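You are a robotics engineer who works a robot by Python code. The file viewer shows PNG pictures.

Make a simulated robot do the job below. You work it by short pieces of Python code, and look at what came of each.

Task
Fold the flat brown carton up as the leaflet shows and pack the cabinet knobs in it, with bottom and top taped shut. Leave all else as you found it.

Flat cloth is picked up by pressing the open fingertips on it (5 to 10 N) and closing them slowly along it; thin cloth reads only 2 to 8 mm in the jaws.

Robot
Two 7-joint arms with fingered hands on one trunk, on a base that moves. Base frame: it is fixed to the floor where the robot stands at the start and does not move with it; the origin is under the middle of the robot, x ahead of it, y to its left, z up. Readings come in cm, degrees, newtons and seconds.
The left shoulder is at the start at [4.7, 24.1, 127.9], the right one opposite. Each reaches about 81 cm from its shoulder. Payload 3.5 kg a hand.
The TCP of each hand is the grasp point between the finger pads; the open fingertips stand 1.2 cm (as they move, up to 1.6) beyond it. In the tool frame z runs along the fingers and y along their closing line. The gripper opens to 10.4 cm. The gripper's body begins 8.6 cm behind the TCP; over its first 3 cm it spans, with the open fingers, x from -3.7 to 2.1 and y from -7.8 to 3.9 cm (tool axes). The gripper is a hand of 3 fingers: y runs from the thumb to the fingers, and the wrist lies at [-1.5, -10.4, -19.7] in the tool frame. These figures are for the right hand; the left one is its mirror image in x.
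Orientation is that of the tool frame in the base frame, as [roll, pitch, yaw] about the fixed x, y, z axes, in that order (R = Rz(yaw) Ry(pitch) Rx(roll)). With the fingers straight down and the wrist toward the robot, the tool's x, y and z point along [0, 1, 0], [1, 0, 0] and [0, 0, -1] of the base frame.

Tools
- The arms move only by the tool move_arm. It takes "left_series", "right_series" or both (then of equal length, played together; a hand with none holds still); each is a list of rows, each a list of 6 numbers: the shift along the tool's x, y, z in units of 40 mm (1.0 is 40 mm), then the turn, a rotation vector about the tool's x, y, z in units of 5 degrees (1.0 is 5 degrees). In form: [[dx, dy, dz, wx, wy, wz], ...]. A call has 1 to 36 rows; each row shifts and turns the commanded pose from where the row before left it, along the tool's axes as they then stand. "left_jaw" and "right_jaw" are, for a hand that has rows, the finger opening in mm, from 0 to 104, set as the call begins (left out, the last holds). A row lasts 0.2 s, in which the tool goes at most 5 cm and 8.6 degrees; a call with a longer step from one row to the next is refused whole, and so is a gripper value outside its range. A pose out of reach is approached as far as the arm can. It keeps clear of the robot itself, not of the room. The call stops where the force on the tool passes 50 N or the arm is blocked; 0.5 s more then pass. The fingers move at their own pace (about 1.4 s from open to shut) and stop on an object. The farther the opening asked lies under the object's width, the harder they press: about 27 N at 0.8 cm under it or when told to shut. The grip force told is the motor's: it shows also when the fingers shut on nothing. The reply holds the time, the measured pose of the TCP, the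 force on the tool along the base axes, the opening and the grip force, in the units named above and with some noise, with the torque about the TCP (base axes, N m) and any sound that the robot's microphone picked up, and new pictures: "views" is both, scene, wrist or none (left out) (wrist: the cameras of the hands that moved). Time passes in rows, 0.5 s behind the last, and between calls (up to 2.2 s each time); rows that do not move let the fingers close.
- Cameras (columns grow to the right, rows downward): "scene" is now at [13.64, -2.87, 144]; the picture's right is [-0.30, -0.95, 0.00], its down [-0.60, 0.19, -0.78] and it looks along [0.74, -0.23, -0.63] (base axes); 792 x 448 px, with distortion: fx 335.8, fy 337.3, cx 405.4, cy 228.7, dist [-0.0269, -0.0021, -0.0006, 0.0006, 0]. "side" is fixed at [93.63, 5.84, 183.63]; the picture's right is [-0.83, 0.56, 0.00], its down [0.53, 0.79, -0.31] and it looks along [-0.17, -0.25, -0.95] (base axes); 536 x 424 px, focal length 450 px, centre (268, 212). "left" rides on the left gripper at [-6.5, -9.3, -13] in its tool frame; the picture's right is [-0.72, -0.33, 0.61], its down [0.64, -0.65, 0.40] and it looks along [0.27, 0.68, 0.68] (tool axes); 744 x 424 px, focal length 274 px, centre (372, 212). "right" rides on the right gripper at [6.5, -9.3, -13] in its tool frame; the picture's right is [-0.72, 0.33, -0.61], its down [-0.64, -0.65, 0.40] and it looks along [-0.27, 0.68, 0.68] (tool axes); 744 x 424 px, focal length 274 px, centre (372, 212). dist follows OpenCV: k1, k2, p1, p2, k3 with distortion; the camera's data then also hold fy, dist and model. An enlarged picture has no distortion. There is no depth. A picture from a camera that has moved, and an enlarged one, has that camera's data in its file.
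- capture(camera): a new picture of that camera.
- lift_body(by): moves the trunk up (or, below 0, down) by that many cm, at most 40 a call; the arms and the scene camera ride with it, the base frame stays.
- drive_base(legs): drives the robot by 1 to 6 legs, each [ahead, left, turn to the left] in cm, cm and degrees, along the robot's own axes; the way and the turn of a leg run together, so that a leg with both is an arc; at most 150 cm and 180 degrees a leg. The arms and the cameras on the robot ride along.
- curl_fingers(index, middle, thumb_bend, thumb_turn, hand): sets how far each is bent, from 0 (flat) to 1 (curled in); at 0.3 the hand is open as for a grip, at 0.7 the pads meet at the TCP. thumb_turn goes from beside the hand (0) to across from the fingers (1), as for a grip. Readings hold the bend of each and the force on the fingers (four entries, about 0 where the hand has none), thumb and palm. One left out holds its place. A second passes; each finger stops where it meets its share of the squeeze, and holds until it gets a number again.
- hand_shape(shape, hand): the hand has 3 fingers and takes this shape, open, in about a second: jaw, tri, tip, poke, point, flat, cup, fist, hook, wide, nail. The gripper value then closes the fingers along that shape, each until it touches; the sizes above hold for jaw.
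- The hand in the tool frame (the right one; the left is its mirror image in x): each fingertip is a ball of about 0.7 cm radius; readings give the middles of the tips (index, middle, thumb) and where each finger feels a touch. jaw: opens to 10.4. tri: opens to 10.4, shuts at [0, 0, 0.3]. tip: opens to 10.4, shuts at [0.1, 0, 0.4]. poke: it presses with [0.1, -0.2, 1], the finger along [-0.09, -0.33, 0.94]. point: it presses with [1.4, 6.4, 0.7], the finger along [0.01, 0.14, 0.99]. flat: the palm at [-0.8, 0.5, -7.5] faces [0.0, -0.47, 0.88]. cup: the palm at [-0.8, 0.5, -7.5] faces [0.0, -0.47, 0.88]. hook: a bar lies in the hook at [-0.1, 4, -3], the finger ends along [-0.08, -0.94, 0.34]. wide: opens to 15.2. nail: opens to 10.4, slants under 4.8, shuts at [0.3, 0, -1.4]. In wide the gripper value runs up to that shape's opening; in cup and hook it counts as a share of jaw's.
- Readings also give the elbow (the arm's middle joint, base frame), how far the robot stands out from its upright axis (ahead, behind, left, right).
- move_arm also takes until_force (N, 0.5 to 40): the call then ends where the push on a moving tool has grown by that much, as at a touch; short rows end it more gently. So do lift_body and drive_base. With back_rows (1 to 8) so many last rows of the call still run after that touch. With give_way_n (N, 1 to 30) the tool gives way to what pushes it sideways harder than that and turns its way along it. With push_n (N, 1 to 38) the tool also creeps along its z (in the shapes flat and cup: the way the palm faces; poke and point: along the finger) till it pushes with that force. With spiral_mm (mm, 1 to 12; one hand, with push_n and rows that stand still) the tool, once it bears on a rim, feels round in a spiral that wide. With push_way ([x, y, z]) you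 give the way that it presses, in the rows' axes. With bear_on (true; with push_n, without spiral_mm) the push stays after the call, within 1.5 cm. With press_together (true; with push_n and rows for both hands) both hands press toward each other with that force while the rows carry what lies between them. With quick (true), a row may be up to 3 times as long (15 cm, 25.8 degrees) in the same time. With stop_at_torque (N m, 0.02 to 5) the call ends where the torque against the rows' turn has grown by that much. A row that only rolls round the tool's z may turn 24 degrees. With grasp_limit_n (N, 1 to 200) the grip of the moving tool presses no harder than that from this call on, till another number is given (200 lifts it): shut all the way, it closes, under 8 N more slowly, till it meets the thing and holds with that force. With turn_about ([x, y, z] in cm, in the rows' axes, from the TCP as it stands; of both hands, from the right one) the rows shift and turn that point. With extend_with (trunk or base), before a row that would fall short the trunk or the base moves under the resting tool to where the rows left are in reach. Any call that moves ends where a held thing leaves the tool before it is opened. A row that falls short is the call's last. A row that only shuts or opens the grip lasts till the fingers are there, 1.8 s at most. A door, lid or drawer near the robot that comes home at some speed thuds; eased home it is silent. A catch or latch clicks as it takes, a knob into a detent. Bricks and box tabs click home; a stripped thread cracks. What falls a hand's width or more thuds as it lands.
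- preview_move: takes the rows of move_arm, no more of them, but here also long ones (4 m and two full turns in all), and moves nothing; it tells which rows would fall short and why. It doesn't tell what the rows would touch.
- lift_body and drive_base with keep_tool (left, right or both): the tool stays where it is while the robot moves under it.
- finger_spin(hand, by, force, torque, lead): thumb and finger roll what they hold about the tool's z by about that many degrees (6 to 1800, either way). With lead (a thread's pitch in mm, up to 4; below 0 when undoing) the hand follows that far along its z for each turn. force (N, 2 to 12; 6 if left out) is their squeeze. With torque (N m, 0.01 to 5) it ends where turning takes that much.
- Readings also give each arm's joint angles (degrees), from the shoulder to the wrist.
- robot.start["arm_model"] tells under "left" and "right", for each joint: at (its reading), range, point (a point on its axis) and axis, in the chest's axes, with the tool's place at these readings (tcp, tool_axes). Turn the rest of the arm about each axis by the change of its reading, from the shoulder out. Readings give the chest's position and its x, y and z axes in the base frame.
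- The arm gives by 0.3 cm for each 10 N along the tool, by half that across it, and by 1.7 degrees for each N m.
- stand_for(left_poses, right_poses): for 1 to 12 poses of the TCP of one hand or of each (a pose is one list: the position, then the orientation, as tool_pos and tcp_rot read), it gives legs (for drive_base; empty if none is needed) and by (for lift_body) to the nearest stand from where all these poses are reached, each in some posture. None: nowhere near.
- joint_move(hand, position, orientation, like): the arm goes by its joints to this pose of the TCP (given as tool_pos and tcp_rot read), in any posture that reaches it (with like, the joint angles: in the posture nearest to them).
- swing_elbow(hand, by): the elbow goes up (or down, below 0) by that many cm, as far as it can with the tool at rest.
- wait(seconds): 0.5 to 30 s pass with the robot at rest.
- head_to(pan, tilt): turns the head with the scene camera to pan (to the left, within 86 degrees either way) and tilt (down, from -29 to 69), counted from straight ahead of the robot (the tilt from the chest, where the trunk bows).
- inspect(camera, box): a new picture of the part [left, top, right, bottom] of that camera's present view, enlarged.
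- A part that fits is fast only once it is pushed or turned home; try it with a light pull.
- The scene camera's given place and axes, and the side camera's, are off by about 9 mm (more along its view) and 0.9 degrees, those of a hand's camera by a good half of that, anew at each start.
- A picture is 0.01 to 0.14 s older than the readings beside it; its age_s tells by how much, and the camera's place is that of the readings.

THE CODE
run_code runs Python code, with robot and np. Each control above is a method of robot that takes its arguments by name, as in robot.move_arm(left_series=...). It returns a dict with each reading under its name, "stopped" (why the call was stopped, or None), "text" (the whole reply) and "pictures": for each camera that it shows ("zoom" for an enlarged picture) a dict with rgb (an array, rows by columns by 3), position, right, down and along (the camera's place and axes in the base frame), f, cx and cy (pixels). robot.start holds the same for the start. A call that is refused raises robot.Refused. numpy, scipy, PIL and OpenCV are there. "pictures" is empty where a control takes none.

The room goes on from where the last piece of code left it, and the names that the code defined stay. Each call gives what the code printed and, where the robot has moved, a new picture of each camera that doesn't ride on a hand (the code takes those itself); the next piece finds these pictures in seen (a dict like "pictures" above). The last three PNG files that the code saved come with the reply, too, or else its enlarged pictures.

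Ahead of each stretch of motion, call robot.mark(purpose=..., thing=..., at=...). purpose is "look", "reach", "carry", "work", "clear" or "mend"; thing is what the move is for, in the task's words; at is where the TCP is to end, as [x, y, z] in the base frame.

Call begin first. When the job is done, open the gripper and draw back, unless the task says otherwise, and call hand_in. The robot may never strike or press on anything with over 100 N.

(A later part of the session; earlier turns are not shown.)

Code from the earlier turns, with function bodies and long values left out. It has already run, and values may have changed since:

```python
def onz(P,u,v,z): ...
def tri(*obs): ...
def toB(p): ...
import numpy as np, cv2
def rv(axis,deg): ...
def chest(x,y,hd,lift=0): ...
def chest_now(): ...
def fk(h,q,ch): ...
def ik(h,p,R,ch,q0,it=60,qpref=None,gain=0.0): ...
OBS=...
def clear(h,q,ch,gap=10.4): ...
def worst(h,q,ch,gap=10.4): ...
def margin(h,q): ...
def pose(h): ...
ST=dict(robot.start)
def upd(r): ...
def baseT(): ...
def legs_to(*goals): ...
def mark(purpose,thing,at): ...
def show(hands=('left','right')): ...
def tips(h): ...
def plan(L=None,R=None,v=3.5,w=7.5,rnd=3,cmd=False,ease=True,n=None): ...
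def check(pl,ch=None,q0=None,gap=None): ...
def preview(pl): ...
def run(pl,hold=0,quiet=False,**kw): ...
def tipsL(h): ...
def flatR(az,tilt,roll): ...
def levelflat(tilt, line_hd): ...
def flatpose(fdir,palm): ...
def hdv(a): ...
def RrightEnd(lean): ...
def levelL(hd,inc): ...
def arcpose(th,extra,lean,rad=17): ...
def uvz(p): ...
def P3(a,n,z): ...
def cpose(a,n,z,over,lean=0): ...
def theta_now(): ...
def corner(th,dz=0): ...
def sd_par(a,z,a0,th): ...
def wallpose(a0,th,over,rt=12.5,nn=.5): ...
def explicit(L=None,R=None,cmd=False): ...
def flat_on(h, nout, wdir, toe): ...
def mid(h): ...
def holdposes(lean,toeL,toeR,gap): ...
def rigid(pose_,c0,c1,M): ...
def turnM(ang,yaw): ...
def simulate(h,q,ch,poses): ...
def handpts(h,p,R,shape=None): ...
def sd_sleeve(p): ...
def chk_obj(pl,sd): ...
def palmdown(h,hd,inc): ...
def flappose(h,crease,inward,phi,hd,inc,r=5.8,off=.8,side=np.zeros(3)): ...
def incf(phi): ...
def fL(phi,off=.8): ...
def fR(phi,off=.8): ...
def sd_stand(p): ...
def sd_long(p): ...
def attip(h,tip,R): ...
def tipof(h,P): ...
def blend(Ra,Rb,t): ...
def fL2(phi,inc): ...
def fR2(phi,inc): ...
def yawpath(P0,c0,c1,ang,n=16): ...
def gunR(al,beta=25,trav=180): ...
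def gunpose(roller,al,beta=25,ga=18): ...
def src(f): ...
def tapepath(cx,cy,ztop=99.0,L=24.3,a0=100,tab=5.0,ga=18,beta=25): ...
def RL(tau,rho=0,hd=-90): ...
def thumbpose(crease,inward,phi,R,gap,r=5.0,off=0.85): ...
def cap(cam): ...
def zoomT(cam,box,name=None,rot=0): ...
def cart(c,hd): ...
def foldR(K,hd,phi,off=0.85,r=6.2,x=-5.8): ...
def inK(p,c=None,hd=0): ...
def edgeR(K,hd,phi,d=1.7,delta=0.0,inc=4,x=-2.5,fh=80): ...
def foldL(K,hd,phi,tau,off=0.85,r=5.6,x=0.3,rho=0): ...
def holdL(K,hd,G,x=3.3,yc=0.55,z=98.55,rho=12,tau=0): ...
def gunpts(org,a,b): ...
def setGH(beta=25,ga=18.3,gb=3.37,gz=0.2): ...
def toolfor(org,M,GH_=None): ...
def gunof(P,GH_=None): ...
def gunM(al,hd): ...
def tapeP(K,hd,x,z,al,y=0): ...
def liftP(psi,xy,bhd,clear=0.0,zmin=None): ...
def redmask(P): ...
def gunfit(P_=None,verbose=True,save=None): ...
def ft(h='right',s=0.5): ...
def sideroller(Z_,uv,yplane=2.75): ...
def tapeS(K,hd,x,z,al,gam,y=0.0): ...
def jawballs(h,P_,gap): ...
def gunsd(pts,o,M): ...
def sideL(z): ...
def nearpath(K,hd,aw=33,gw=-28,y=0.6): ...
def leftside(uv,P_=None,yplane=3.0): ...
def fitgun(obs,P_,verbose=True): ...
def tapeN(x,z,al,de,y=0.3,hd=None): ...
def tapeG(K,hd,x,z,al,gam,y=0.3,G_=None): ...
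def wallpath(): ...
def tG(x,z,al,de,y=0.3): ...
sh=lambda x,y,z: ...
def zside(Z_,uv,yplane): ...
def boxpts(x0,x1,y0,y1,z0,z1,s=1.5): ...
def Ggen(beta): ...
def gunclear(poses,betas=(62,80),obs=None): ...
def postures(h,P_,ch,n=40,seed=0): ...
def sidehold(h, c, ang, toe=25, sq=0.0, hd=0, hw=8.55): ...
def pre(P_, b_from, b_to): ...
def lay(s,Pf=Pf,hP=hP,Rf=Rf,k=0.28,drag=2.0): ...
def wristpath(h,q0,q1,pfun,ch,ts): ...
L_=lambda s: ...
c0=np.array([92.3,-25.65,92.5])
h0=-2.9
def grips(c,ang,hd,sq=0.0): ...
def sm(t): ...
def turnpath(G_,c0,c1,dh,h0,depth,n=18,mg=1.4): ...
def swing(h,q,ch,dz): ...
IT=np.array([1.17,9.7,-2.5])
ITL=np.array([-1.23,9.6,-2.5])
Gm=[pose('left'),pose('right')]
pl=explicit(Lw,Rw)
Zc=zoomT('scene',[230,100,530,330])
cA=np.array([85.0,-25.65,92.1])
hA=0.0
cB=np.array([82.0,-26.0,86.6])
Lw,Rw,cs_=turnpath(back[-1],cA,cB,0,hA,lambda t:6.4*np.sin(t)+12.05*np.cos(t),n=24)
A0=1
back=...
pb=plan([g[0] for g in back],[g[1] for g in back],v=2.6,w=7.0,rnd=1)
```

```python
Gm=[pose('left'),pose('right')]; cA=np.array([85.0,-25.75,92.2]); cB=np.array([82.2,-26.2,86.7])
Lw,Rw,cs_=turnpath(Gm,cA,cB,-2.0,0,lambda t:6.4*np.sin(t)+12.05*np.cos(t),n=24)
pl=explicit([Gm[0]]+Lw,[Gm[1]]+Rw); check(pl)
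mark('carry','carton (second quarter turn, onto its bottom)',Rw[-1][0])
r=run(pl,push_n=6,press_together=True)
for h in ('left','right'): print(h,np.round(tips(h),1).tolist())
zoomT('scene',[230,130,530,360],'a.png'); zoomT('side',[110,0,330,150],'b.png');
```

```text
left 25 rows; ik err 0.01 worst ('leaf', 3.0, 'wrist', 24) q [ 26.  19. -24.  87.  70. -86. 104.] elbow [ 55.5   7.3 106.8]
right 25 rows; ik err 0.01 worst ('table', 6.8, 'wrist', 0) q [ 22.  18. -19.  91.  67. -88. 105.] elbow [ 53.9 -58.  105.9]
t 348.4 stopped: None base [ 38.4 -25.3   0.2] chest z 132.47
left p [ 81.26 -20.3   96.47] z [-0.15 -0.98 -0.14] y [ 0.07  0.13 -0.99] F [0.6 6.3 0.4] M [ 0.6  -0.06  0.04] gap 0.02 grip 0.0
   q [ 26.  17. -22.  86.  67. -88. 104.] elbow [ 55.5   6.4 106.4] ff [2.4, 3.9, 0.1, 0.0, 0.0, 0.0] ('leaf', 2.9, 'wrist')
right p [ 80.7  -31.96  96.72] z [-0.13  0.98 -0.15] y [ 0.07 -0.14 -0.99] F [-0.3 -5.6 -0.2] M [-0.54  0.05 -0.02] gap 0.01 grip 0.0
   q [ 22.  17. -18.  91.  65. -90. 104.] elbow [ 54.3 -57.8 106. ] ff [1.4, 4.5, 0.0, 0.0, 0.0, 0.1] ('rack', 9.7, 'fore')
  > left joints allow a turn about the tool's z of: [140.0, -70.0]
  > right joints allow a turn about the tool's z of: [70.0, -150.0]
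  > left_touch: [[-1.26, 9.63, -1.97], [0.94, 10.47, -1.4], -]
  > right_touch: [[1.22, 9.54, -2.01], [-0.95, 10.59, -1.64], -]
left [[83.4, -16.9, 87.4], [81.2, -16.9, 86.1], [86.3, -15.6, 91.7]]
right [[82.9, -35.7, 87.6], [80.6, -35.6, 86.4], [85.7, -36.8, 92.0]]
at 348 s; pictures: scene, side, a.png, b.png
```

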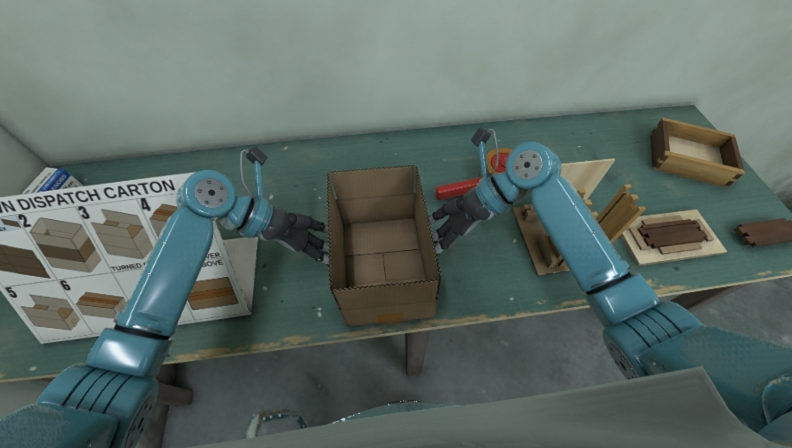

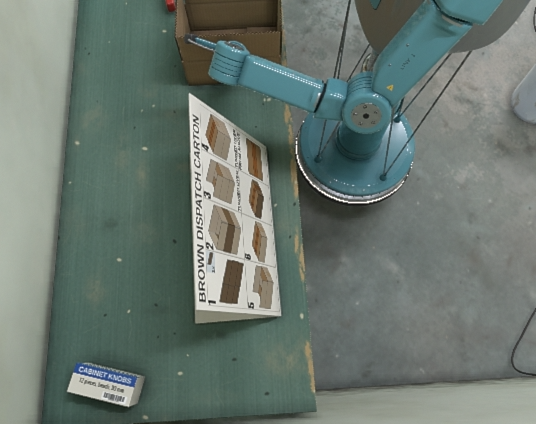

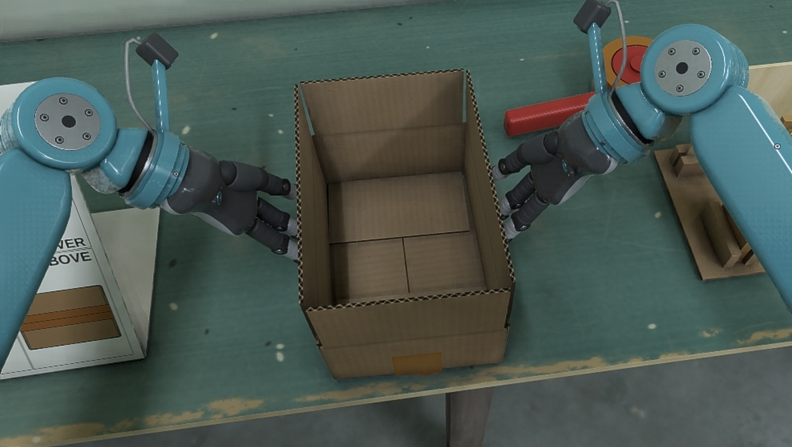

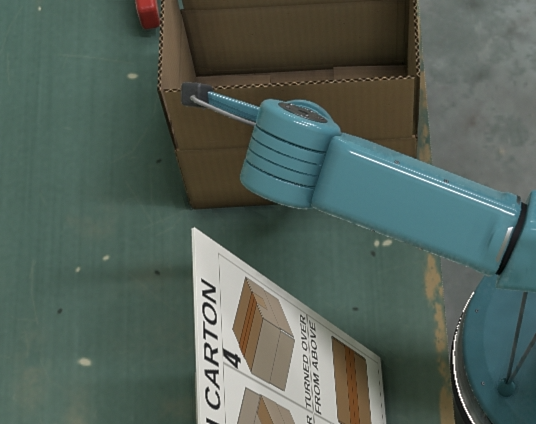

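```python
Zc=zoomT('scene',[230,130,530,360]); Zd=zoomT('side',[110,0,330,150])
print(tri((Zc,295,84),(Zd,158,93)), tri((Zc,303,308),(Zd,415,77)))
print(np.round([onz(Zc,u,v,98.85) for u,v in ((295,84),(468,70),(515,288),(303,308))],1), np.round([onz(Zc,u,v,80.05) for u,v in ((337,379),(503,363))],1), np.round(onz(Zd,191,207,80.05),1))
Zk=zoomT('side',[50,345,165,424],'a.png')
KB=np.array([111.4,55.1,85.0]); hK=-16
def knobR(hy,rho,tau=0):
    R=RL(tau,0,hy); return rv(hdv(hy),rho)@R
R_=knobR(74,20); print(np.round(R_,2))
R_=knobR(74,-20); print(np.round(R_,2))
```

```text
(array([ 94.67, -17.66,  98.49]), [0.23, 0.23]) (array([ 70.77, -18.06,  98.55]), [0.19, 0.19])
[[ 94.1 -17.6  98.8]
 [ 93.6 -34.7  98.8]
 [ 69.9 -34.8  98.8]
 [ 70.4 -18.   98.8]] [[ 70.5 -18.   80. ]
 [ 69.9 -35.2  80. ]] [ 94.9 -18.   80.1]
[[-0.9   0.28 -0.33]
 [ 0.26  0.96  0.09]
 [ 0.34 -0.   -0.94]]
[[-0.9   0.28  0.33]
 [ 0.26  0.96 -0.09]
 [-0.34  0.   -0.94]]
at 348 s; pictures: a.png
```

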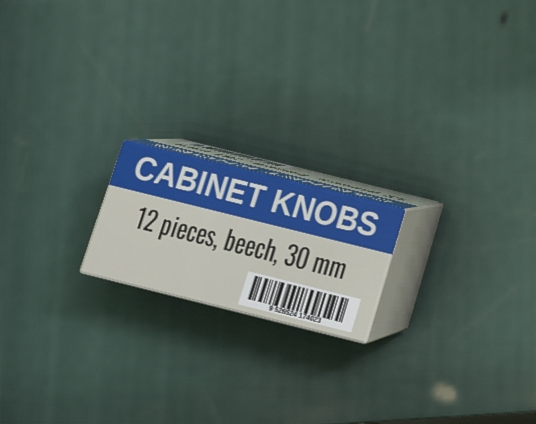

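```python
kc=np.array([onz(Zk,u,v,86.45) for u,v in ((123,141),(405,209),(364,343),(80,272))]); print(np.round(kc,1),np.round(kc.mean(0),1),np.round([onz(Zk,u,v,80.05) for u,v in ((442,204),(409,329))],1))
print(np.degrees(np.arctan2(*(kc[0]-kc[1])[[1,0]])),np.linalg.norm(kc[0]-kc[1]),np.linalg.norm(kc[1]-kc[2]))
print(clear('left',np.array(ST['left_joint angles'],float),chest_now(),10.4))
res_=[]
for (bx,by,bh) in ((52,20,0),(52,20,15),(52,14,15),(52,24,0),(52,16,8),(50,20,8)):
  for lift in (0,4.3):
    ch=chest(bx,by,bh,lift)
    for rho,tau in ((-20,0),(-20,12),(-30,0),(-12,0)):
        P_=(KB+np.array([-1,0.3,0]),knobR(74,rho,tau)); best=None
        for q3 in (-15,-45,-75):
          for q5,q6,q7 in ((0,-40,-60),(60,-50,120),(-60,-50,0),(100,-50,60)):
            q,e=ik('left',P_[0],P_[1],ch,np.array([50,20,q3,50,q5,q6,q7],float),it=80)
            if e<0.1:
                w=worst('left',q,ch,8)
                if margin('left',q)>10 and (best is None or w[1]>best[0][1]): best=(w,np.round(q),np.round(fk('left',q,ch)[2][3]))
        print((bx,by,bh),lift,rho,tau,best)
```

```text
[[116.9  50.7  86.4]
 [104.5  54.2  86.4]
 [106.1  59.5  86.4]
 [118.4  56.   86.4]] [111.5  55.1  86.4] [[104.6  54.3  80. ]
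 [106.   59.5  80. ]]
-15.919968091117974 12.869089103307958 5.486094505766198
{'table': (12.9, 'palm'), 'leaf': (2.9, 'wrist'), 'wallL': (53.1, 'upper'), 'wallB': (34.3, 'cam'), 'rack': (45.1, 'palm')}
(52, 20, 0) 0 -20 0 (('wallL', 0.6, 'upper'), array([ 44.,  34., -53.,  74.,   9., -76., 118.]), array([ 75.,  59., 109.]))
(52, 20, 0) 0 -20 12 (('leaf', -0.6, 'fore'), array([ 63.,  33., -93.,  70.,  19., -81., 143.]), array([ 80.,  58., 114.]))
(52, 20, 0) 0 -30 0 (('wallL', -0.0, 'upper'), array([ 35.,  35., -45.,  79.,  -0., -70., 124.]), array([ 72.,  60., 107.]))
(52, 20, 0) 0 -12 0 (('leaf', 1.6, 'fore'), array([ 51.,  32., -60.,  67.,  16., -80., 114.]), array([ 77.,  58., 111.]))
(52, 20, 0) 4.3 -20 0 (('wallL', 1.1, 'upper'), array([ 50.,  33., -71.,  64.,  15., -68., 128.]), array([ 76.,  58., 114.]))
(52, 20, 0) 4.3 -20 12 (('leaf', -1.3, 'fore'), array([ 61.,  28., -97.,  59.,  19., -74., 146.]), array([ 80.,  56., 117.]))
(52, 20, 0) 4.3 -30 0 (('leaf', 1.3, 'fore'), array([ 35.,  31., -48.,  70.,  -4., -63., 127.]), array([ 72.,  58., 110.]))
(52, 20, 0) 4.3 -12 0 (('leaf', 2.5, 'fore'), array([ 66.,  30., -99.,  57.,  37., -66., 131.]), array([ 81.,  57., 119.]))
(52, 20, 15) 0 -20 0 (('leaf', 0.5, 'fore'), array([ 71.,  12., -99.,  47.,  35., -60., 128.]), array([ 76.,  55., 116.]))
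(52, 20, 15) 0 -20 12 (('leaf', -2.9, 'fore'), array([ 61.,   6., -81.,  41.,   8., -70., 127.]), array([ 75.,  51., 112.]))
(52, 20, 15) 0 -30 0 (('leaf', 1.2, 'fore'), array([ 64.,  19., -90.,  57.,  18., -59., 137.]), array([ 73.,  58., 113.]))
(52, 20, 15) 0 -12 0 (('leaf', 0.2, 'fore'), array([  72.,    5., -102.,   34.,   45.,  -61.,  115.]), array([ 77.,  51., 116.]))
(52, 20, 15) 4.3 -20 0 (('leaf', -0.6, 'fore'), array([  66.,    5., -100.,   30.,   35.,  -51.,  125.]), array([ 76.,  51., 117.]))
(52, 20, 15) 4.3 -20 12 None
(52, 20, 15) 4.3 -30 0 (('leaf', 0.7, 'fore'), array([ 61.,  12., -91.,  44.,  16., -51., 138.]), array([ 73.,  55., 116.]))
(52, 20, 15) 4.3 -12 0 None
(52, 14, 15) 0 -20 0 (('leaf', -0.8, 'fore'), array([ 71.,  16., -98.,  43.,  37., -54., 121.]), array([ 75.,  51., 116.]))
(52, 14, 15) 0 -20 12 (('leaf', -3.3, 'fore'), array([ 46.,  -9.,   2.,  40., -56., -52.,  94.]), array([ 73.,  40., 108.]))
(52, 14, 15) 0 -30 0 (('leaf', 0.4, 'fore'), array([ 64.,  23., -88.,  53.,  20., -51., 132.]), array([ 72.,  54., 114.]))
(52, 14, 15) 0 -12 0 (('leaf', -1.0, 'fore'), array([  72.,    7., -100.,   27.,   48.,  -55.,  107.]), array([ 77.,  47., 116.]))
(52, 14, 15) 4.3 -20 0 (('leaf', -2.2, 'fore'), array([ 65.,   6., -97.,  20.,  39., -42., 115.]), array([ 76.,  45., 117.]))
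(52, 14, 15) 4.3 -20 12 None
(52, 14, 15) 4.3 -30 0 (('leaf', -0.7, 'fore'), array([ 61.,  16., -89.,  38.,  19., -42., 133.]), array([ 73.,  50., 116.]))
(52, 14, 15) 4.3 -12 0 None
(52, 24, 0) 0 -20 0 (('leaf', -0.4, 'fore'), array([ 30.,   9., -14.,  74., -22., -77.,  93.]), array([ 72.,  52., 102.]))
(52, 24, 0) 0 -20 12 (('leaf', -0.0, 'fore'), array([ 55.,  28., -77.,  69.,   8., -87., 136.]), array([ 79.,  60., 111.]))
(52, 24, 0) 0 -30 0 (('leaf', -1.5, 'fore'), array([ 22.,  -0.,   1.,  80., -32., -63.,  89.]), array([ 69.,  48., 100.]))
(52, 24, 0) 0 -12 0 (('wallL', -0.0, 'upper'), array([ 50.,  27., -58.,  67.,  13., -84., 115.]), array([ 78.,  60., 110.]))
(52, 24, 0) 4.3 -20 0 (('wallL', 0.4, 'upper'), array([ 43.,  26., -55.,  65.,   4., -73., 122.]), array([ 76.,  59., 111.]))
(52, 24, 0) 4.3 -20 12 (('leaf', -0.7, 'fore'), array([ 62.,  23., -98.,  58.,  20., -78., 148.]), array([ 81.,  57., 116.]))
(52, 24, 0) 4.3 -30 0 (('wallL', 0.2, 'upper'), array([ 33.,  26., -45.,  71.,  -8., -67., 126.]), array([ 72.,  59., 109.]))
(52, 24, 0) 4.3 -12 0 (('leaf', 1.7, 'fore'), array([ 49.,  23., -61.,  58.,  12., -77., 117.]), array([ 78.,  58., 113.]))
(52, 16, 8) 0 -20 0 (('leaf', 0.9, 'fore'), array([ 69.,  29., -96.,  60.,  32., -61., 130.]), array([ 76.,  56., 116.]))
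(52, 16, 8) 0 -20 12 (('leaf', -2.3, 'fore'), array([ 65.,  24., -94.,  57.,  19., -72., 136.]), array([ 77.,  53., 114.]))
(52, 16, 8) 0 -30 0 (('leaf', 1.2, 'fore'), array([ 61.,  34., -87.,  67.,  18., -58., 138.]), array([ 74.,  58., 114.]))
(52, 16, 8) 0 -12 0 (('leaf', 1.0, 'fore'), array([  72.,   24., -100.,   51.,   42.,  -64.,  120.]), array([ 78.,  54., 117.]))
(52, 16, 8) 4.3 -20 0 (('leaf', 0.2, 'fore'), array([ 65.,  24., -96.,  48.,  31., -55., 130.]), array([ 77.,  53., 118.]))
(52, 16, 8) 4.3 -20 12 (('leaf', -3.2, 'fore'), array([ 62.,  17., -95.,  43.,  18., -64., 138.]), array([ 77.,  50., 116.]))
(52, 16, 8) 4.3 -30 0 (('leaf', 0.8, 'fore'), array([ 58.,  29., -87.,  56.,  15., -52., 141.]), array([ 74.,  55., 116.]))
(52, 16, 8) 4.3 -12 0 (('leaf', 0.5, 'fore'), array([  67.,   17., -100.,   37.,   42.,  -56.,  119.]), array([ 78.,  50., 118.]))
(50, 20, 8) 0 -20 0 (('leaf', 1.0, 'fore'), array([ 70.,  21., -98.,  53.,  34., -62., 130.]), array([ 76.,  56., 116.]))
(50, 20, 8) 0 -20 12 (('leaf', -2.4, 'fore'), array([ 66.,  15., -95.,  47.,  21., -71., 136.]), array([ 77.,  53., 114.]))
(50, 20, 8) 0 -30 0 (('leaf', 1.3, 'fore'), array([ 55.,  25., -71.,  61.,  10., -62., 130.]), array([ 72.,  58., 111.]))
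(50, 20, 8) 0 -12 0 (('leaf', 0.8, 'fore'), array([  73.,   15., -101.,   41.,   44.,  -63.,  119.]), array([ 78.,  53., 116.]))
(50, 20, 8) 4.3 -20 0 (('leaf', 0.1, 'fore'), array([ 66.,  15., -98.,  39.,  33., -54., 129.]), array([ 76.,  53., 118.]))
(50, 20, 8) 4.3 -20 12 (('leaf', -3.6, 'fore'), array([ 55.,   4., -63.,  28.,  -7., -61., 126.]), array([ 75.,  48., 114.]))
(50, 20, 8) 4.3 -30 0 (('leaf', 0.9, 'fore'), array([ 60.,  21., -89.,  49.,  16., -53., 141.]), array([ 74.,  56., 116.]))
(50, 20, 8) 4.3 -12 0 (('leaf', -0.3, 'fore'), array([  66.,    3., -100.,   15.,   47.,  -52.,  111.]), array([ 78.,  47., 118.]))
at 348 s; pictures: none, as the robot has not moved
```

```python
def elbowscan(h,P_,ch,q0,gap=8):
    out=[]; q,e=ik(h,P_[0],P_[1],ch,q0,it=120)
    if e>0.1: return out
    for sg in (1,-1):
        qq=q.copy()
        for k in range(14):
            if not (sg==-1 and k==0): out.append((round(qq[2]),worst(h,qq,ch,gap),np.round(qq),np.round(fk(h,qq,ch)[2][3])))
            q2=qq.copy(); q2[2]+=sg*12; q2,e=ik(h,P_[0],P_[1],ch,q2)
            if e>0.1 or margin(h,q2)<5: break
            qq=q2
    out.sort(key=lambda x:x[0]); return out
for (bx,by,bh) in ((52,20,-15),(52,20,-30),(52,14,-30),(50,18,-40),(48,18,-30),(52,12,-15)):
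  for lift in (4.3,10):
    ch=chest(bx,by,bh,lift)
    for rho,tau in ((-10,0),(-18,0),(-10,-12)):
        P_=(KB+np.array([0,0,0]),knobR(74,rho,tau))
        o=elbowscan('left',P_,ch,np.array([50,30,-60,60,15,-70,120.]))
        if o:
            b=max(o,key=lambda x:x[1][1]); print((bx,by,bh),lift,rho,tau,b[1:],'ok q3',[x[0] for x in o if x[1][1]>2.5])
```

```text
(52, 20, -15) 4.3 -10 0 (('wallL', 4.5, 'upper'), array([  86.,   44., -140.,   73.,   56.,  -55.,  153.]), array([ 90.,  55., 127.])) ok q3 [-140, -134, -127]
(52, 20, -15) 4.3 -18 0 (('wallL', 3.0, 'upper'), array([  85.,   47., -140.,   79.,   43.,  -54.,  167.]), array([ 89.,  56., 127.])) ok q3 [-140]
(52, 20, -15) 4.3 -10 -12 (('leaf', 3.4, 'fore'), array([ 23.,  35., -11.,  72.,  11., -78.,  93.]), array([ 77.,  55., 109.])) ok q3 [-16, -11, -6]
(52, 20, -15) 10 -10 0 (('wallL', 5.0, 'palm'), array([  74.,   37., -138.,   59.,   57.,  -49.,  153.]), array([ 89.,  52., 127.])) ok q3 [-138, -131, -124, -117, -110, -102, -95, -88, -80, -73, -66, -59, -52]
(52, 20, -15) 10 -18 0 (('leaf', 4.3, 'fore'), array([  71.,   42., -131.,   65.,   41.,  -50.,  165.]), array([ 88.,  55., 127.])) ok q3 [-131, -124, -117, -109]
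(52, 20, -15) 10 -10 -12 (('wallL', 3.5, 'palm'), array([  75.,   42., -136.,   58.,   68.,  -37.,  138.]), array([ 89.,  55., 128.])) ok q3 [-136, -129, -122, -114, -40, -34, -27, -21, -15, -9]
(52, 20, -30) 4.3 -10 0 (('wallL', 3.5, 'upper'), array([  84.,   68., -138.,   87.,   45.,  -57.,  161.]), array([ 92.,  56., 128.])) ok q3 [-138, -131]
(52, 20, -30) 4.3 -18 0 (('leaf', 1.4, 'fore'), array([-10.,  44.,   4.,  91.,   3., -75., 117.]), array([ 76.,  58., 111.])) ok q3 []
(52, 20, -30) 4.3 -10 -12 (('wallL', 2.7, 'upper'), array([ -5.,  42.,  13.,  85.,  17., -77.,  97.]), array([ 78.,  57., 110.])) ok q3 [13]
(52, 20, -30) 10 -10 0 (('wallL', 5.0, 'palm'), array([  71.,   59., -136.,   74.,   47.,  -49.,  165.]), array([ 93.,  53., 129.])) ok q3 [-136, -129, -121, -114, -106, -99, -91, -84, -76, -21, -15]
(52, 20, -30) 10 -18 0 (('wallL', 2.7, 'upper'), array([ 45.,  67., -99.,  78.,  27., -56., 167.]), array([ 89.,  57., 127.])) ok q3 [-99]
(52, 20, -30) 10 -10 -12 (('wallL', 3.5, 'palm'), array([  76.,   63., -141.,   72.,   55.,  -33.,  156.]), array([ 93.,  54., 131.])) ok q3 [-141, -134, -126, -119, -111, -1, 3, 7, 11, 15]
(52, 14, -30) 4.3 -10 0 (('wallL', 5.0, 'palm'), array([  83.,   74., -139.,   82.,   44.,  -50.,  156.]), array([ 91.,  52., 128.])) ok q3 [-139, -132, -125, -117, -110, -103, -96, -89, -82, -75, -68, -61, -54, -47, -39, -32, -25, -19, -13]
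(52, 14, -30) 4.3 -18 0 (('leaf', 4.4, 'fore'), array([  69.,   78., -124.,   86.,   30.,  -50.,  166.]), array([ 89.,  54., 127.])) ok q3 [-124, -117, -110, -103, -96, -89, -82, -75, -68, -62, -55, -47, -40, -33, -26]
(52, 14, -30) 4.3 -10 -12 (('wallL', 3.5, 'palm'), array([  82.,   79., -136.,   78.,   57.,  -37.,  138.]), array([ 89.,  54., 129.])) ok q3 [-136, -129, -121, -114, -107, -101, -94, -87, -80, -73, -66, -59, -52, -45, -38, -30, -23, -16, -10, -5, -1, 3, 6, 9, 12, 15]
(52, 14, -30) 10 -10 0 (('wallL', 5.0, 'palm'), array([  69.,   63., -138.,   69.,   46.,  -41.,  163.]), array([ 92.,  49., 130.])) ok q3 [-138, -131, -123, -115, -108, -100, -93, -85, -77, -70, -62, -55, -47, -40, -32, -26, -19]
(52, 14, -30) 10 -18 0 (('leaf', 4.2, 'fore'), array([  43.,   70., -100.,   72.,   27.,  -47.,  166.]), array([ 88.,  52., 128.])) ok q3 [-100, -92, -85, -77, -70, -62, -55, -47, -40]
(52, 14, -30) 10 -10 -12 (('wallL', 3.5, 'palm'), array([  69.,   67., -137.,   65.,   60.,  -26.,  145.]), array([ 91.,  50., 130.])) ok q3 [-137, -129, -121, -114, -106, -99, -91, -83, -76, -68, -60, -53, -45, -37, -30, -23, -16, -10, -4, 1, 5, 10]
(50, 18, -40) 4.3 -10 0 (('wallL', 5.0, 'palm'), array([  77.,   83., -135.,   85.,   43.,  -51.,  160.]), array([ 92.,  53., 129.])) ok q3 [-135, -128, -122, -115, -108, -102, -95, -89, -82, -75, -69, -62, -56, -49, -42, -35, -28, -20, -14, -8, 8, 10]
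(50, 18, -40) 4.3 -18 0 (('wallL', 4.1, 'upper'), array([  3.,  85., -57.,  89.,  28., -53., 168.]), array([ 89.,  55., 127.])) ok q3 [-57]
(50, 18, -40) 4.3 -10 -12 (('wallL', 3.5, 'palm'), array([  4.,  88., -57.,  82.,  53., -38., 142.]), array([ 90.,  55., 129.])) ok q3 [-137, -131, -125, -118, -112, -106, -100, -94, -87, -81, -75, -69, -63, -57, -50, -44, -37, -31, -24, -16, -8]
(50, 18, -40) 10 -10 0 (('wallL', 5.0, 'palm'), array([  60.,   72., -129.,   72.,   45.,  -43.,  167.]), array([ 94.,  49., 130.])) ok q3 [-129, -121, -114, -106, -99, -92, -84, -77, -70, -62, -55, -47, -40, -32, -25, -19, -13, -7, -2]
(50, 18, -40) 10 -18 0 (('leaf', 4.4, 'fore'), array([  8.,  74., -63.,  76.,  25., -50., 167.]), array([ 89.,  54., 127.])) ok q3 [-63, -55, -48, -41, -33, -26, -19, -13]
(50, 18, -40) 10 -10 -12 (('wallL', 3.5, 'palm'), array([  64.,   75., -135.,   69.,   56.,  -25.,  155.]), array([ 93.,  51., 131.])) ok q3 [-135, -127, -120, -113, -105, -98, -91, -84, -76, -69, -62, -55, -47, -39, -32, -24, -17, -11, -5, 0, 4, 8, 12, 15, 19]
(48, 18, -30) 4.3 -10 0 (('wallL', 5.0, 'palm'), array([  84.,   64., -141.,   74.,   53.,  -49.,  153.]), array([ 89.,  52., 127.])) ok q3 [-141, -133, -126, -119, -111, -104, -96, -89, -82, -74, -67, -59, -52, -45, -37, -31]
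(48, 18, -30) 4.3 -18 0 (('leaf', 4.3, 'fore'), array([  77.,   69., -132.,   79.,   38.,  -50.,  165.]), array([ 88.,  54., 127.])) ok q3 [-132, -125, -118, -110, -103, -96, -89]
(48, 18, -30) 4.3 -10 -12 (('wallL', 3.5, 'palm'), array([  84.,   70., -138.,   71.,   66.,  -37.,  136.]), array([ 88.,  54., 128.])) ok q3 [-138, -131, -123, -116, -108, -101, -94, -9, -4, 1, 5, 9]
(48, 18, -30) 10 -10 0 (('wallL', 5.0, 'palm'), array([  70.,   55., -138.,   60.,   58.,  -41.,  155.]), array([ 90.,  49., 128.])) ok q3 [-138, -131, -123, -116, -108, -100, -92, -84, -77, -69, -61, -54, -46, -39]
(48, 18, -30) 10 -18 0 (('leaf', 3.9, 'fore'), array([  57.,   62., -115.,   65.,   36.,  -46.,  164.]), array([ 87.,  52., 127.])) ok q3 [-115, -107, -100, -92, -84, -76, -69, -61]
(48, 18, -30) 10 -10 -12 (('wallL', 3.5, 'palm'), array([  70.,   60., -137.,   57.,   73.,  -28.,  136.]), array([ 89.,  51., 129.])) ok q3 [-137, -129, -121, -113, -106, -98, -90, -82, -74, -66, -58, -51, -43, -35, -28, -21, -15, -9, -3, 3]
(52, 12, -15) 4.3 -10 0 (('leaf', 4.9, 'fore'), array([  83.,   52., -137.,   68.,   53.,  -48.,  145.]), array([ 87.,  51., 126.])) ok q3 [-137, -130, -123, -115, -108, -100, -93, -85, -78, -70]
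(52, 12, -15) 4.3 -18 0 (('leaf', 3.4, 'fore'), array([  81.,   56., -136.,   73.,   40.,  -46.,  159.]), array([ 86.,  52., 126.])) ok q3 [-136, -129, -122, -114, -107]
(52, 12, -15) 4.3 -10 -12 (('wallL', 3.5, 'palm'), array([  83.,   56., -135.,   64.,   70.,  -37.,  125.]), array([ 86.,  53., 127.])) ok q3 [-135, -128, -120, -113, -105, -97, -90, -82, -74, -67, -59, -52, -44, -37, -30, -24]
(52, 12, -15) 10 -10 0 (('leaf', 5.0, 'fore'), array([  73.,   42., -141.,   52.,   61.,  -39.,  146.]), array([ 88.,  47., 127.])) ok q3 [-141, -134, -126, -119, -111, -104, -96, -88, -80, -73]
(52, 12, -15) 10 -18 0 (('leaf', 3.4, 'fore'), array([  72.,   45., -141.,   58.,   43.,  -37.,  166.]), array([ 87.,  48., 127.])) ok q3 [-141, -133, -126, -118, -111]
(52, 12, -15) 10 -10 -12 (('wallL', 3.5, 'palm'), array([  72.,   46., -138.,   48.,   82.,  -28.,  121.]), array([ 87.,  49., 128.])) ok q3 [-138, -131, -123, -116, -108, -100, -93, -85, -77, -69, -61, -53, -46, -39, -31, -24]
at 348 s; pictures: none, as the robot has not moved
```

```python
for z in (170,185,195,205):
    try: r=robot.stand_for(left_poses=[[*toB(np.array([60,0,z]))[:2].tolist(),z,0,0,0]]); print(z,r if not isinstance(r,dict) else r.get('text'))
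    except Exception as e: print(z,e)
print(robot.start['text'][:1500])
print({k:v for k,v in ST.items() if not k.startswith(('left','right','stopped in')) and k not in ('text','pictures','arm_model')})
```

```text
170 legs: []
by: 0.0
185 legs: []
by: 0.0
195 legs: []
by: 10.0
205 legs: []
by: 20.0
time: 0.0
left_tool_pos: [46.59, 8.04, 102.3]
left_tcp_rot: [180.0, 0.0, 90.0]
left_ft_force: [0.3, 0.2, 1.1]
left_moment: [0.03, -0.01, 0.01]
left_finger_gap: 10.36
left_gripper_force: 0.2
left_shape: jaw
left_bend: [0.3, 0.3, 0.3, 0.97]
left_finger forces: [0.0, 0.1, 0.0, 0.0, 0.0, 0.1]
left_fingertips: [[-0.67, 5.79, 0.3], [1.1, 5.84, 0.39], [0.04, -5.89, 0.23]]
left_joint angles: [32.7, 0.8, -30.8, 117.2, -4.0, -109.4, 29.3]
left_elbow: [21.07, 22.84, 102.77]
right_tool_pos: [48.68, -29.02, 101.16]
right_tcp_rot: [-179.9, 0.1, 90.1]
right_ft_force: [0.0, -0.3, -0.3]
right_moment: [0.0, -0.02, -0.03]
right_finger_gap: 10.35
right_gripper_force: 0.2
right_shape: jaw
right_bend: [0.3, 0.3, 0.3, 0.97]
right_finger forces: [0.0, 0.1, 0.0, 0.1, 0.1, 0.1]
right_fingertips: [[0.58, 5.81, 0.29], [-1.11, 5.85, 0.38], [0.07, -5.83, 0.2]]
right_joint angles: [26.7, 33.3, -10.3, 117.9, 28.5, -94.2, 22.9]
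right_elbow: [17.05, -40.17, 105.12]
trunk travel left (down, up): [-37.5, 37.9]
robot x, y, heading: [0.01, -0.08, 0.2]
stands out: [56.3, 24.0, 30.3, 47.4]
chest position: [2.7, 0.01, 128.17]
chest axes: [[0.9972, 0.0, -0.0753], [0.0, 1.0, 0.0], [0.0753, 0.0, 0.9972]]
head pan, tilt: [-17.4, 38.8]
{'stopped': None, 'time': 348.4, 'trunk travel left (down, up)': [-42.0, 33.4], 'robot x, y, heading': [20.28, -41.3, -30.3], 'stands out': [52.9, 24.0, 38.7, 38.7], 'chest position': [21.72, -42.34, 132.47], 'chest axes': [[0.8619, -0.5045, -0.0518], [0.5052, 0.863, 0.0], [0.0447, -0.0261, 0.9987]], 'head pan, tilt': [-7.9, 56.0], 'heard': 'rip, snap'}
at 348 s; pictures: scene, side
```

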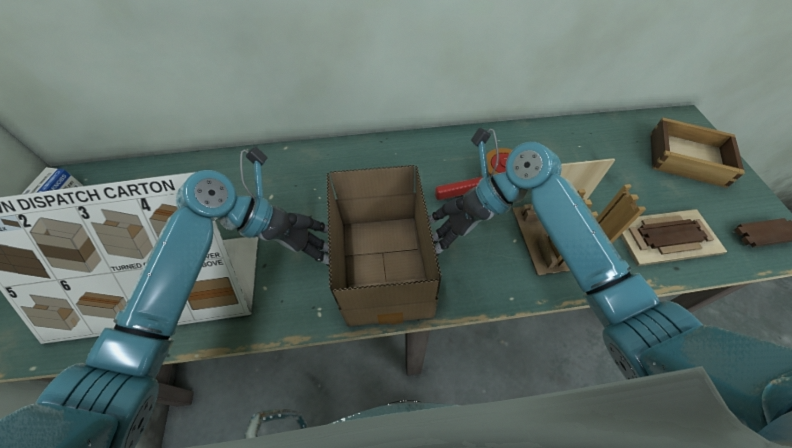

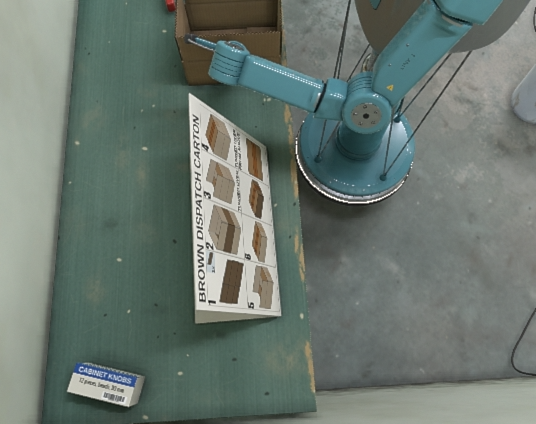

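```python
b0=baseT(); qL=np.array(ST['left_joint angles'],float); qR=np.array(ST['right_joint angles'],float); ch0=chest_now()
pL,RLc=pose('left'); pR,RRc=pose('right')
def fetchplan(B3,up,rho=-8,tau=-8,S=(107,50,117),verbose=True):
    ch3=chest(*B3,4.3+up); Rg_=knobR(74,rho,tau)
    Ls=(np.array(S,float),knobR(70,rho-10,tau+4)); Lp=pre(Ls,b0,B3); Lp=(Lp[0]-[0,0,up],Lp[1])
    Lw=[(pL+[0,1.6,0.1],RLc),(pL+[-4,2.5,7],blend(RLc,Lp[1],.08)),(np.array([72,-4,108.]),blend(RLc,Lp[1],.45)),Lp]
    p1=plan(Lw,None,v=3.8,w=7.5)
    q,i1=simulate('left',qL,ch0,list(zip(*p1['left'][2:])))
    dn=[(Ls[0]+(KB+[0,0,9]-Ls[0])*t,blend(Ls[1],Rg_,t)) for t in np.linspace(0,1,8)]+[(KB+[0,0,9*(1-t)],Rg_) for t in np.linspace(0,1,5)]
    q2,i2=simulate('left',q,ch3,dn)
    if verbose: print(B3,up,np.round(Lp[0]),len(p1['left'][2]),np.round(q),i1,'\n    ',np.round(q2),np.round(fk('left',q2,ch3)[2][3]),i2)
    return Lw,Ls,q,q2
for B3 in ((51.5,14,-30),(50,16,-30),(50,18,-22),(48,18,-30)):
    for up in (10,15): fetchplan(B3,up)
```

```text
(51.5, 14, -30) 10 [ 68.  34. 107.] 18 [-34.  58.  44. 123.  32. -98. 107.] {'step': 11, 'margin': 2, 'err': 0.01, 'min6': 90, 'worst': ('leaf', 3.4, 'wrist')} 
     [  8.  45.  -8.  50.  19. -52. 100.] [ 82.  49. 121.] {'step': 10, 'margin': 16, 'err': 0.0, 'min6': 52, 'worst': ('wallL', 0.3, 'upper')}
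(51.5, 14, -30) 15 [ 68.  34. 102.] 18 [-38.  58.  37. 120.  28. -90. 113.] {'step': 12, 'margin': 3, 'err': 0.01, 'min6': 90, 'worst': ('leaf', 3.4, 'wrist')} 
     [ 27.  37. -17.  14.  18. -32.  94.] [ 87.  42. 125.] {'step': 22, 'margin': 12, 'err': 0.2, 'min6': 32, 'worst': ('wallL', 0.1, 'upper')}
(50, 16, -30) 10 [ 71.  33. 107.] 18 [-30.  63.  37. 122.  33. -99. 112.] {'step': 11, 'margin': 2, 'err': 0.01, 'min6': 90, 'worst': ('leaf', 3.4, 'wrist')} 
     [ 13.  44. -14.  47.  19. -53. 102.] [ 82.  49. 121.] {'step': 10, 'margin': 16, 'err': 0.0, 'min6': 53, 'worst': ('wallL', -1.4, 'upper')}
(50, 16, -30) 15 [ 71.  33. 102.] 18 [-33.  63.  30. 118.  30. -91. 117.] {'step': 11, 'margin': 2, 'err': 0.0, 'min6': 90, 'worst': ('leaf', 3.4, 'wrist')} 
     [ 29.  35. -17.  14.  15. -34.  96.] [ 86.  42. 126.] {'step': 18, 'margin': 12, 'err': 0.59, 'min6': 34, 'worst': ('wallL', -1.6, 'upper')}
(50, 18, -22) 10 [ 79.  26. 107.] 16 [ 10.  74.  -9. 117.  37. -98. 121.] {'step': 11, 'margin': 3, 'err': 0.0, 'min6': 90, 'worst': ('leaf', 3.4, 'wrist')} 
     [ 29.  38. -30.  39.  18. -53. 103.] [ 82.  50. 121.] {'step': 11, 'margin': 18, 'err': 0.01, 'min6': 53, 'worst': ('wallL', -4.8, 'upper')}
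(50, 18, -22) 15 [ 79.  26. 102.] 16 [  7.  70. -13. 114.  31. -93. 123.] {'step': 11, 'margin': 3, 'err': 0.0, 'min6': 90, 'worst': ('leaf', 3.4, 'wrist')} 
     [ 38.  28. -29.  12.  11. -35. 101.] [ 84.  44. 126.] {'step': 25, 'margin': 9, 'err': 1.47, 'min6': 35, 'worst': ('wallL', -4.3, 'upper')}
(48, 18, -30) 10 [ 73.  32. 107.] 17 [-23.  69.  28. 118.  35. -98. 117.] {'step': 12, 'margin': 2, 'err': 0.0, 'min6': 90, 'worst': ('leaf', 3.5, 'wrist')} 
     [ 21.  42. -20.  40.  20. -52. 102.] [ 82.  49. 121.] {'step': 11, 'margin': 16, 'err': 0.01, 'min6': 52, 'worst': ('wallL', -2.9, 'upper')}
(48, 18, -30) 15 [ 73.  32. 102.] 18 [-25.  69.  19. 115.  32. -90. 122.] {'step': 11, 'margin': 2, 'err': 0.0, 'min6': 90, 'worst': ('leaf', 3.4, 'wrist')} 
     [ 36.  33. -23.   6.  16. -31.  97.] [ 85.  42. 126.] {'step': 23, 'margin': 4, 'err': 1.44, 'min6': 31, 'worst': ('wallL', -3.1, 'upper')}
at 348 s; pictures: none, as the robot has not moved
```

```python
def fetchplan(B3,dl,rho=-8,tau=-8,ha=8,verbose=True):
    ch3=chest(*B3,4.3+dl); Rg_=knobR(74,rho,tau)
    Ls=(KB+[0,0,ha],Rg_); Lp=pre(Ls,b0,B3); Lp=(Lp[0]-[0,0,dl],Lp[1])
    Lw=[(pL+[0,1.6,0.1],RLc),(pL+[-5,2.5,5],blend(RLc,Lp[1],.08)),(np.array([68,-5,103.]),blend(RLc,Lp[1],.45)),(np.array([64,18,99.]),blend(RLc,Lp[1],.8)),Lp]
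    p1=plan(Lw,None,v=4.2,w=7.5)
    q,i1=simulate('left',qL,ch0,list(zip(*p1['left'][2:])))
    q2,i2=simulate('left',q,ch3,[(KB+[0,0,ha*(1-t)],Rg_) for t in np.linspace(0,1,6)])
    cl=clear('left',q2,ch3,8); cl0=clear('left',q,ch3,8)
    if verbose: print(B3,dl,np.round(Lp[0]),len(p1['left'][2]),np.round(q),i1['margin'],i1['worst'],'|',np.round(q2),np.round(fk('left',q2,ch3)[2][3]),i2['err'],'leaf',cl['leaf'],'wall',cl['wallL'],cl0['wallL'])
    return Lw,Ls,q,q2
for B3 in ((52,14,-30),(52,10,-30),(52,12,-40),(52,7,-40),(50,12,-35),(52,8,-48)):
    for dl in (0,4): fetchplan(B3,dl)
```

```text
(52, 14, -30) 0 [69. 40. 93.] 18 [-20.  67.  12.  90.  37. -76. 108.] 4 ('leaf', 3.8, 'wrist') | [-10.  59.  -1.  79.  30. -67. 108.] [ 80.  55. 117.] 0.0 leaf (4.1, 'fore') wall (4.0, 'palm') (1.7, 'upper')
(52, 14, -30) 4 [69. 40. 89.] 19 [-14.  63.   4.  84.  33. -72. 108.] 3 ('leaf', 3.7, 'wrist') | [ -4.  54.  -5.  70.  26. -62. 106.] [ 80.  53. 118.] 0.0 leaf (3.7, 'fore') wall (4.0, 'palm') (3.0, 'upper')
(52, 10, -30) 0 [67. 44. 93.] 19 [-25.  66.  18.  84.  39. -72. 102.] 4 ('leaf', 3.7, 'wrist') | [-13.  60.   4.  73.  32. -62. 102.] [ 80.  52. 117.] 0.0 leaf (2.8, 'fore') wall (4.0, 'palm') (3.9, 'palm')
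(52, 10, -30) 4 [67. 44. 89.] 19 [-18.  63.   9.  78.  36. -68. 102.] 4 ('leaf', 3.8, 'wrist') | [ -5.  55.  -2.  64.  29. -57. 100.] [ 80.  50. 119.] 0.0 leaf (2.7, 'fore') wall (4.0, 'palm') (3.9, 'palm')
(52, 12, -40) 0 [56. 46. 93.] 20 [-45.  54.  42.  91.  36. -74. 100.] 2 ('leaf', 3.8, 'wrist') | [-35.  52.  27.  79.  31. -63. 103.] [ 80.  52. 117.] 0.0 leaf (2.9, 'fore') wall (4.0, 'palm') (4.0, 'palm')
(52, 12, -40) 4 [56. 46. 89.] 20 [-41.  54.  34.  85.  34. -68. 102.] 2 ('leaf', 3.8, 'wrist') | [-28.  51.  19.  71.  29. -57. 103.] [ 81.  51. 119.] 0.0 leaf (3.3, 'fore') wall (4.0, 'palm') (3.9, 'palm')
(52, 7, -40) 0 [53. 50. 93.] 21 [-47.  53.  47.  82.  38. -68.  91.] 2 ('leaf', 3.8, 'wrist') | [-35.  51.  32.  70.  34. -57.  93.] [ 80.  47. 117.] 0.0 leaf (1.3, 'fore') wall (4.0, 'palm') (4.0, 'palm')
(52, 7, -40) 4 [53. 50. 89.] 21 [-42.  54.  38.  76.  37. -62.  94.] 2 ('leaf', 3.8, 'wrist') | [-27.  51.  23.  61.  33. -51.  93.] [ 81.  46. 119.] 0.0 leaf (2.2, 'fore') wall (4.0, 'palm') (3.9, 'palm')
(50, 12, -35) 0 [64. 45. 93.] 20 [-32.  63.  26.  84.  38. -73. 102.] 3 ('leaf', 3.7, 'wrist') | [-19.  59.  10.  73.  33. -62. 103.] [ 80.  52. 117.] 0.0 leaf (3.0, 'fore') wall (4.0, 'palm') (3.9, 'palm')
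(50, 12, -35) 4 [64. 45. 89.] 20 [-25.  62.  16.  78.  36. -68. 103.] 3 ('leaf', 3.7, 'wrist') | [-11.  55.   4.  63.  30. -57. 102.] [ 80.  50. 119.] 0.0 leaf (2.9, 'fore') wall (4.0, 'palm') (3.9, 'palm')
(52, 8, -48) 0 [43. 50. 93.] 23 [-56.  43.  57.  84.  39. -67.  90.] 1 ('leaf', 3.7, 'wrist') | [-45.  43.  44.  71.  35. -55.  90.] [ 80.  46. 117.] 0.0 leaf (1.1, 'fore') wall (4.0, 'palm') (4.0, 'palm')
(52, 8, -48) 4 [43. 50. 89.] 23 [-53.  45.  49.  78.  38. -60.  92.] 1 ('leaf', 3.7, 'wrist') | [-39.  44.  36.  62.  34. -49.  91.] [ 81.  45. 120.] 0.0 leaf (2.2, 'fore') wall (4.0, 'palm') (3.9, 'palm')
at 348 s; pictures: none, as the robot has not moved
```

```python
def flatballs(h,P_):
    s=1 if h=='right' else -1
    out=[((1.17*s,9.7,-2.5),.8),((-1.13*s,10.6,-1.9),.8),((1.2*s,7.3,-3.9),1.0),((-1.2*s,7.8,-3.5),1.0),((1.2*s,4.8,-5.8),1.3),((-1.2*s,5,-5.6),1.3),((0,2.2,-8),2.0),((-0.3*s,0,-9.5),2.7),
         ((4*s,5.7,-4.7),.9),((3.6*s,3,-6),1.2),((2.8*s,0,-7.5),1.6),((1.5*s,-2.8,-9.3),2.3),((-1*s,-5,-13),3.3),((-1.5*s,-8.5,-17),4.2),((-1.5*s,-10.4,-19.7),5),((6.5*s,-9.3,-13),2.3),((3*s,-9.5,-15.5),1.2)]
    return np.array([P_[0]+P_[1]@np.array(c) for c,r_ in out]),np.array([r_ for c,r_ in out])
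c2=np.array([82.3,-26.3]); hd2=-0.3
def boxsd(pts,c,hd,hx=12.05,hy=8.6,z1=98.85):
    d=pts[:,:2]-c; q=np.stack([np.abs(d@hdv(hd)[:2])-hx,np.abs(d@hdv(hd+90)[:2])-hy,pts[:,2]-z1],1)
    return np.linalg.norm(np.maximum(q,0),axis=1)+np.minimum(q.max(1),0)
def flatclear(h,pl): return [round(float((boxsd(c,c2,hd2)-r_).min()),1) for c,r_ in (flatballs(h,P_) for P_ in zip(*pl[h][2:]))]
B3=(52,13,-30); DL=4; Rk=knobR(74,-8,-8); B2=(37.5,-26.3,0)
Lp=pre((KB+[0,0,8],Rk),b0,B3); Lp=(Lp[0]-[0,0,DL],Lp[1])
Lw=[(pL+[0,1.8,0.0],RLc),(pL+[-6,4.5,1.5],blend(RLc,Lp[1],.06)),(np.array([69.5,-4,96.]),blend(RLc,Lp[1],.42)),(np.array([68,19,91.5]),blend(RLc,Lp[1],.8)),Lp]
Rr=attip('right',(90,-42,108.5),palmdown('right',80,18))   # ready pose for the far short flap, 8.5 cm higher than it will be
Rw=[(pR+[0,-1.8,0.0],RRc),(pR+[0,-4.5,6],blend(RRc,Rr[1],.15)),Rr]
pl=plan(Lw,Rw,v=4.2,w=7.5); check(pl); preview(pl)
for h,q in (('left',qL),('right',qR)): print(simulate(h,q,ch0,list(zip(*pl[h][2:]))), flatclear(h,pl))
print(min(min(OBS['leaf'](x)-rr for x,rr in zip(*flatballs('left',P_))) for P_ in zip(*pl['left'][2:])) if np.ndim(OBS['leaf'](np.zeros(3)))==0 else 'vec')
```

```text
left 25 rows; ik err 0.0 worst ('leaf', 2.8, 'wrist', 0) q [-15.  65.   3.  83.  35. -70. 108.] elbow [ 40.8  25.9 119.3]
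right 25 rows; ik err 0.0 worst ('rack', 9.3, 'fore', 0) q [ 40.  35. -15.  76.  88. -88. -74.] elbow [ 59.6 -66.3 114. ]
every row is in reach
left fingertips at the last pose, as now bent (base frame): [[83.5, 9.3, 89.4], [81.7, 10.8, 88.4], [84.9, 5.3, 92.5]]
right fingertips at the last pose, as now bent (base frame): [[55.0, -81.6, 108.5], [57.5, -82.2, 108.5], [50.0, -83.2, 109.1]]
(array([-15.25,  64.53,   3.47,  82.52,  35.3 , -70.03, 108.03]), {'step': 8, 'margin': 16, 'err': 0.0, 'min6': 70, 'worst': ('leaf', 2.8, 'wrist')}) [1.4, 3.3, 5.0, 7.5, 10.4, 12.8, 14.7, 16.4, 18.1, 20.3, 22.5, 24.7, 26.3, 28.0, 29.6, 31.3, 32.7, 34.4, 36.2, 38.0, 39.8, 41.7, 43.5, 45.5, 46.4]
(array([ 39.99,  35.14, -14.52,  76.22,  88.01, -88.07, -74.07]), {'step': 8, 'margin': 20, 'err': 0.0, 'min6': 86, 'worst': ('rack', 9.3, 'fore')}) [1.4, 2.3, 2.8, 3.2, 3.5, 3.7, 3.8, 3.9, 3.9, 3.9, 4.1, 4.5, 4.9, 5.2, 5.6, 6.1, 6.7, 7.3, 7.9, 8.5, 9.1, 9.7, 10.2, 10.7, 10.9]
3.825603856565399
at 348 s; pictures: scene, side
```

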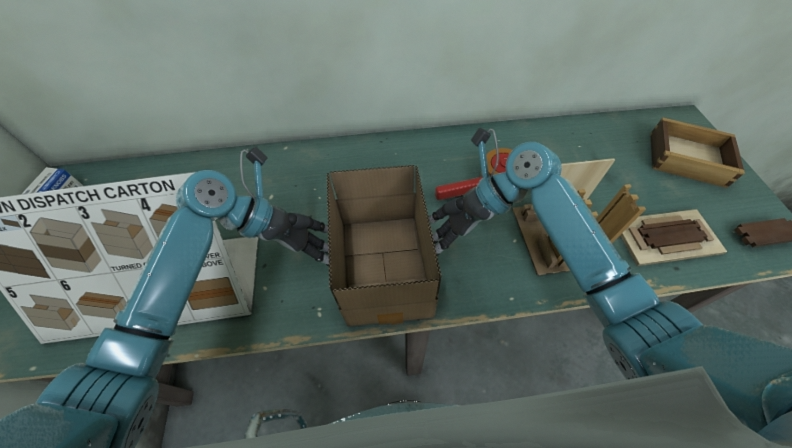

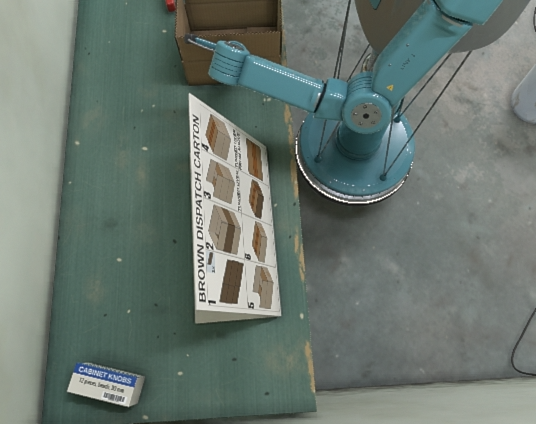

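```python
for h,p_,R_,s in (('left',pL,RLc,1),('right',pR,RRc,-1)):
    a,b,Ps_,Rs_=pl[h]; pl[h]=(a,b,np.concatenate([[p_+[0,s*0.35,-0.1],p_+[0,s*0.9,-0.1]],Ps_]),np.concatenate([[R_,R_],Rs_]))
mark('clear','carton',Lp[0])
r=run(pl)
mark('reach','box of cabinet knobs',KB)
upd(robot.hand_shape(shape='jaw',hand='left'))
r=upd(robot.lift_body(by=23)); show()
print(legs_to(B3))
```

```text
t 354.4 stopped: None base [ 38.4 -25.3   0.2] chest z 132.49
left p [68.77 40.62 88.14] z [ 0.17 -0.11 -0.98] y [-0.23  0.96 -0.15] F [-0.1  0.6 -0.5] M [-0.01 -0.02  0.04] gap 0.02 grip 0.1
   q [-13.  62.   3.  81.  34. -70. 107.] elbow [ 40.7  25.1 118.7] ff [0.0, 0.0, 0.0, 0.0, 0.0, 0.0] ('leaf', 8.6, 'cam')
right p [ 89.19 -51.06 103.31] z [ 0.14  0.26 -0.96] y [0.11 0.96 0.27] F [0.  0.6 0.7] M [ 0.    0.01 -0.01] gap 9.61 grip 0.0
   q [ 39.  35. -14.  76.  88. -88. -75.] elbow [ 59.2 -66.3 113.6] ff [0.0, 0.0, 0.1, 0.1, 0.0, 0.0] ('rack', 11.2, 'cam')
  > left joints allow a turn about the tool's z of: [120.0, -70.0]
  > right joints allow a turn about the tool's z of: [200.0, -110.0]
t 358.6 stopped: None base [ 38.4 -25.3   0.2] chest z 155.55
left p [ 68.55  40.46 111.13] z [ 0.17 -0.11 -0.98] y [-0.22  0.96 -0.15] F [-0.3  0.4 -1.2] M [-0.01  0.02  0.  ] gap 9.54 grip 0.1
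   q [ -4.  44.  18.  77.  16. -79.  87.] elbow [ 41.1  20.  134.6] ff [0.1, 0.0, 0.0, 0.0, 0.1, 0.1] ('wallL', 17.0, 'fing')
right p [ 89.28 -51.01 126.43] z [ 0.14  0.26 -0.96] y [0.11 0.96 0.27] F [-0.5 -0.6 -0.2] M [-0.    0.02  0.04] gap 9.61 grip 0.0
   q [ 40.  31. -12.  69.  84. -90. -78.] elbow [ 59.1 -64.7 137.3] ff [0.1, 0.0, 0.1, 0.1, 0.0, 0.0] ('wallB', 33.2, 'wrist')
[[3.3, 41.0, -30.2]]
at 359 s; pictures: scene, side
```

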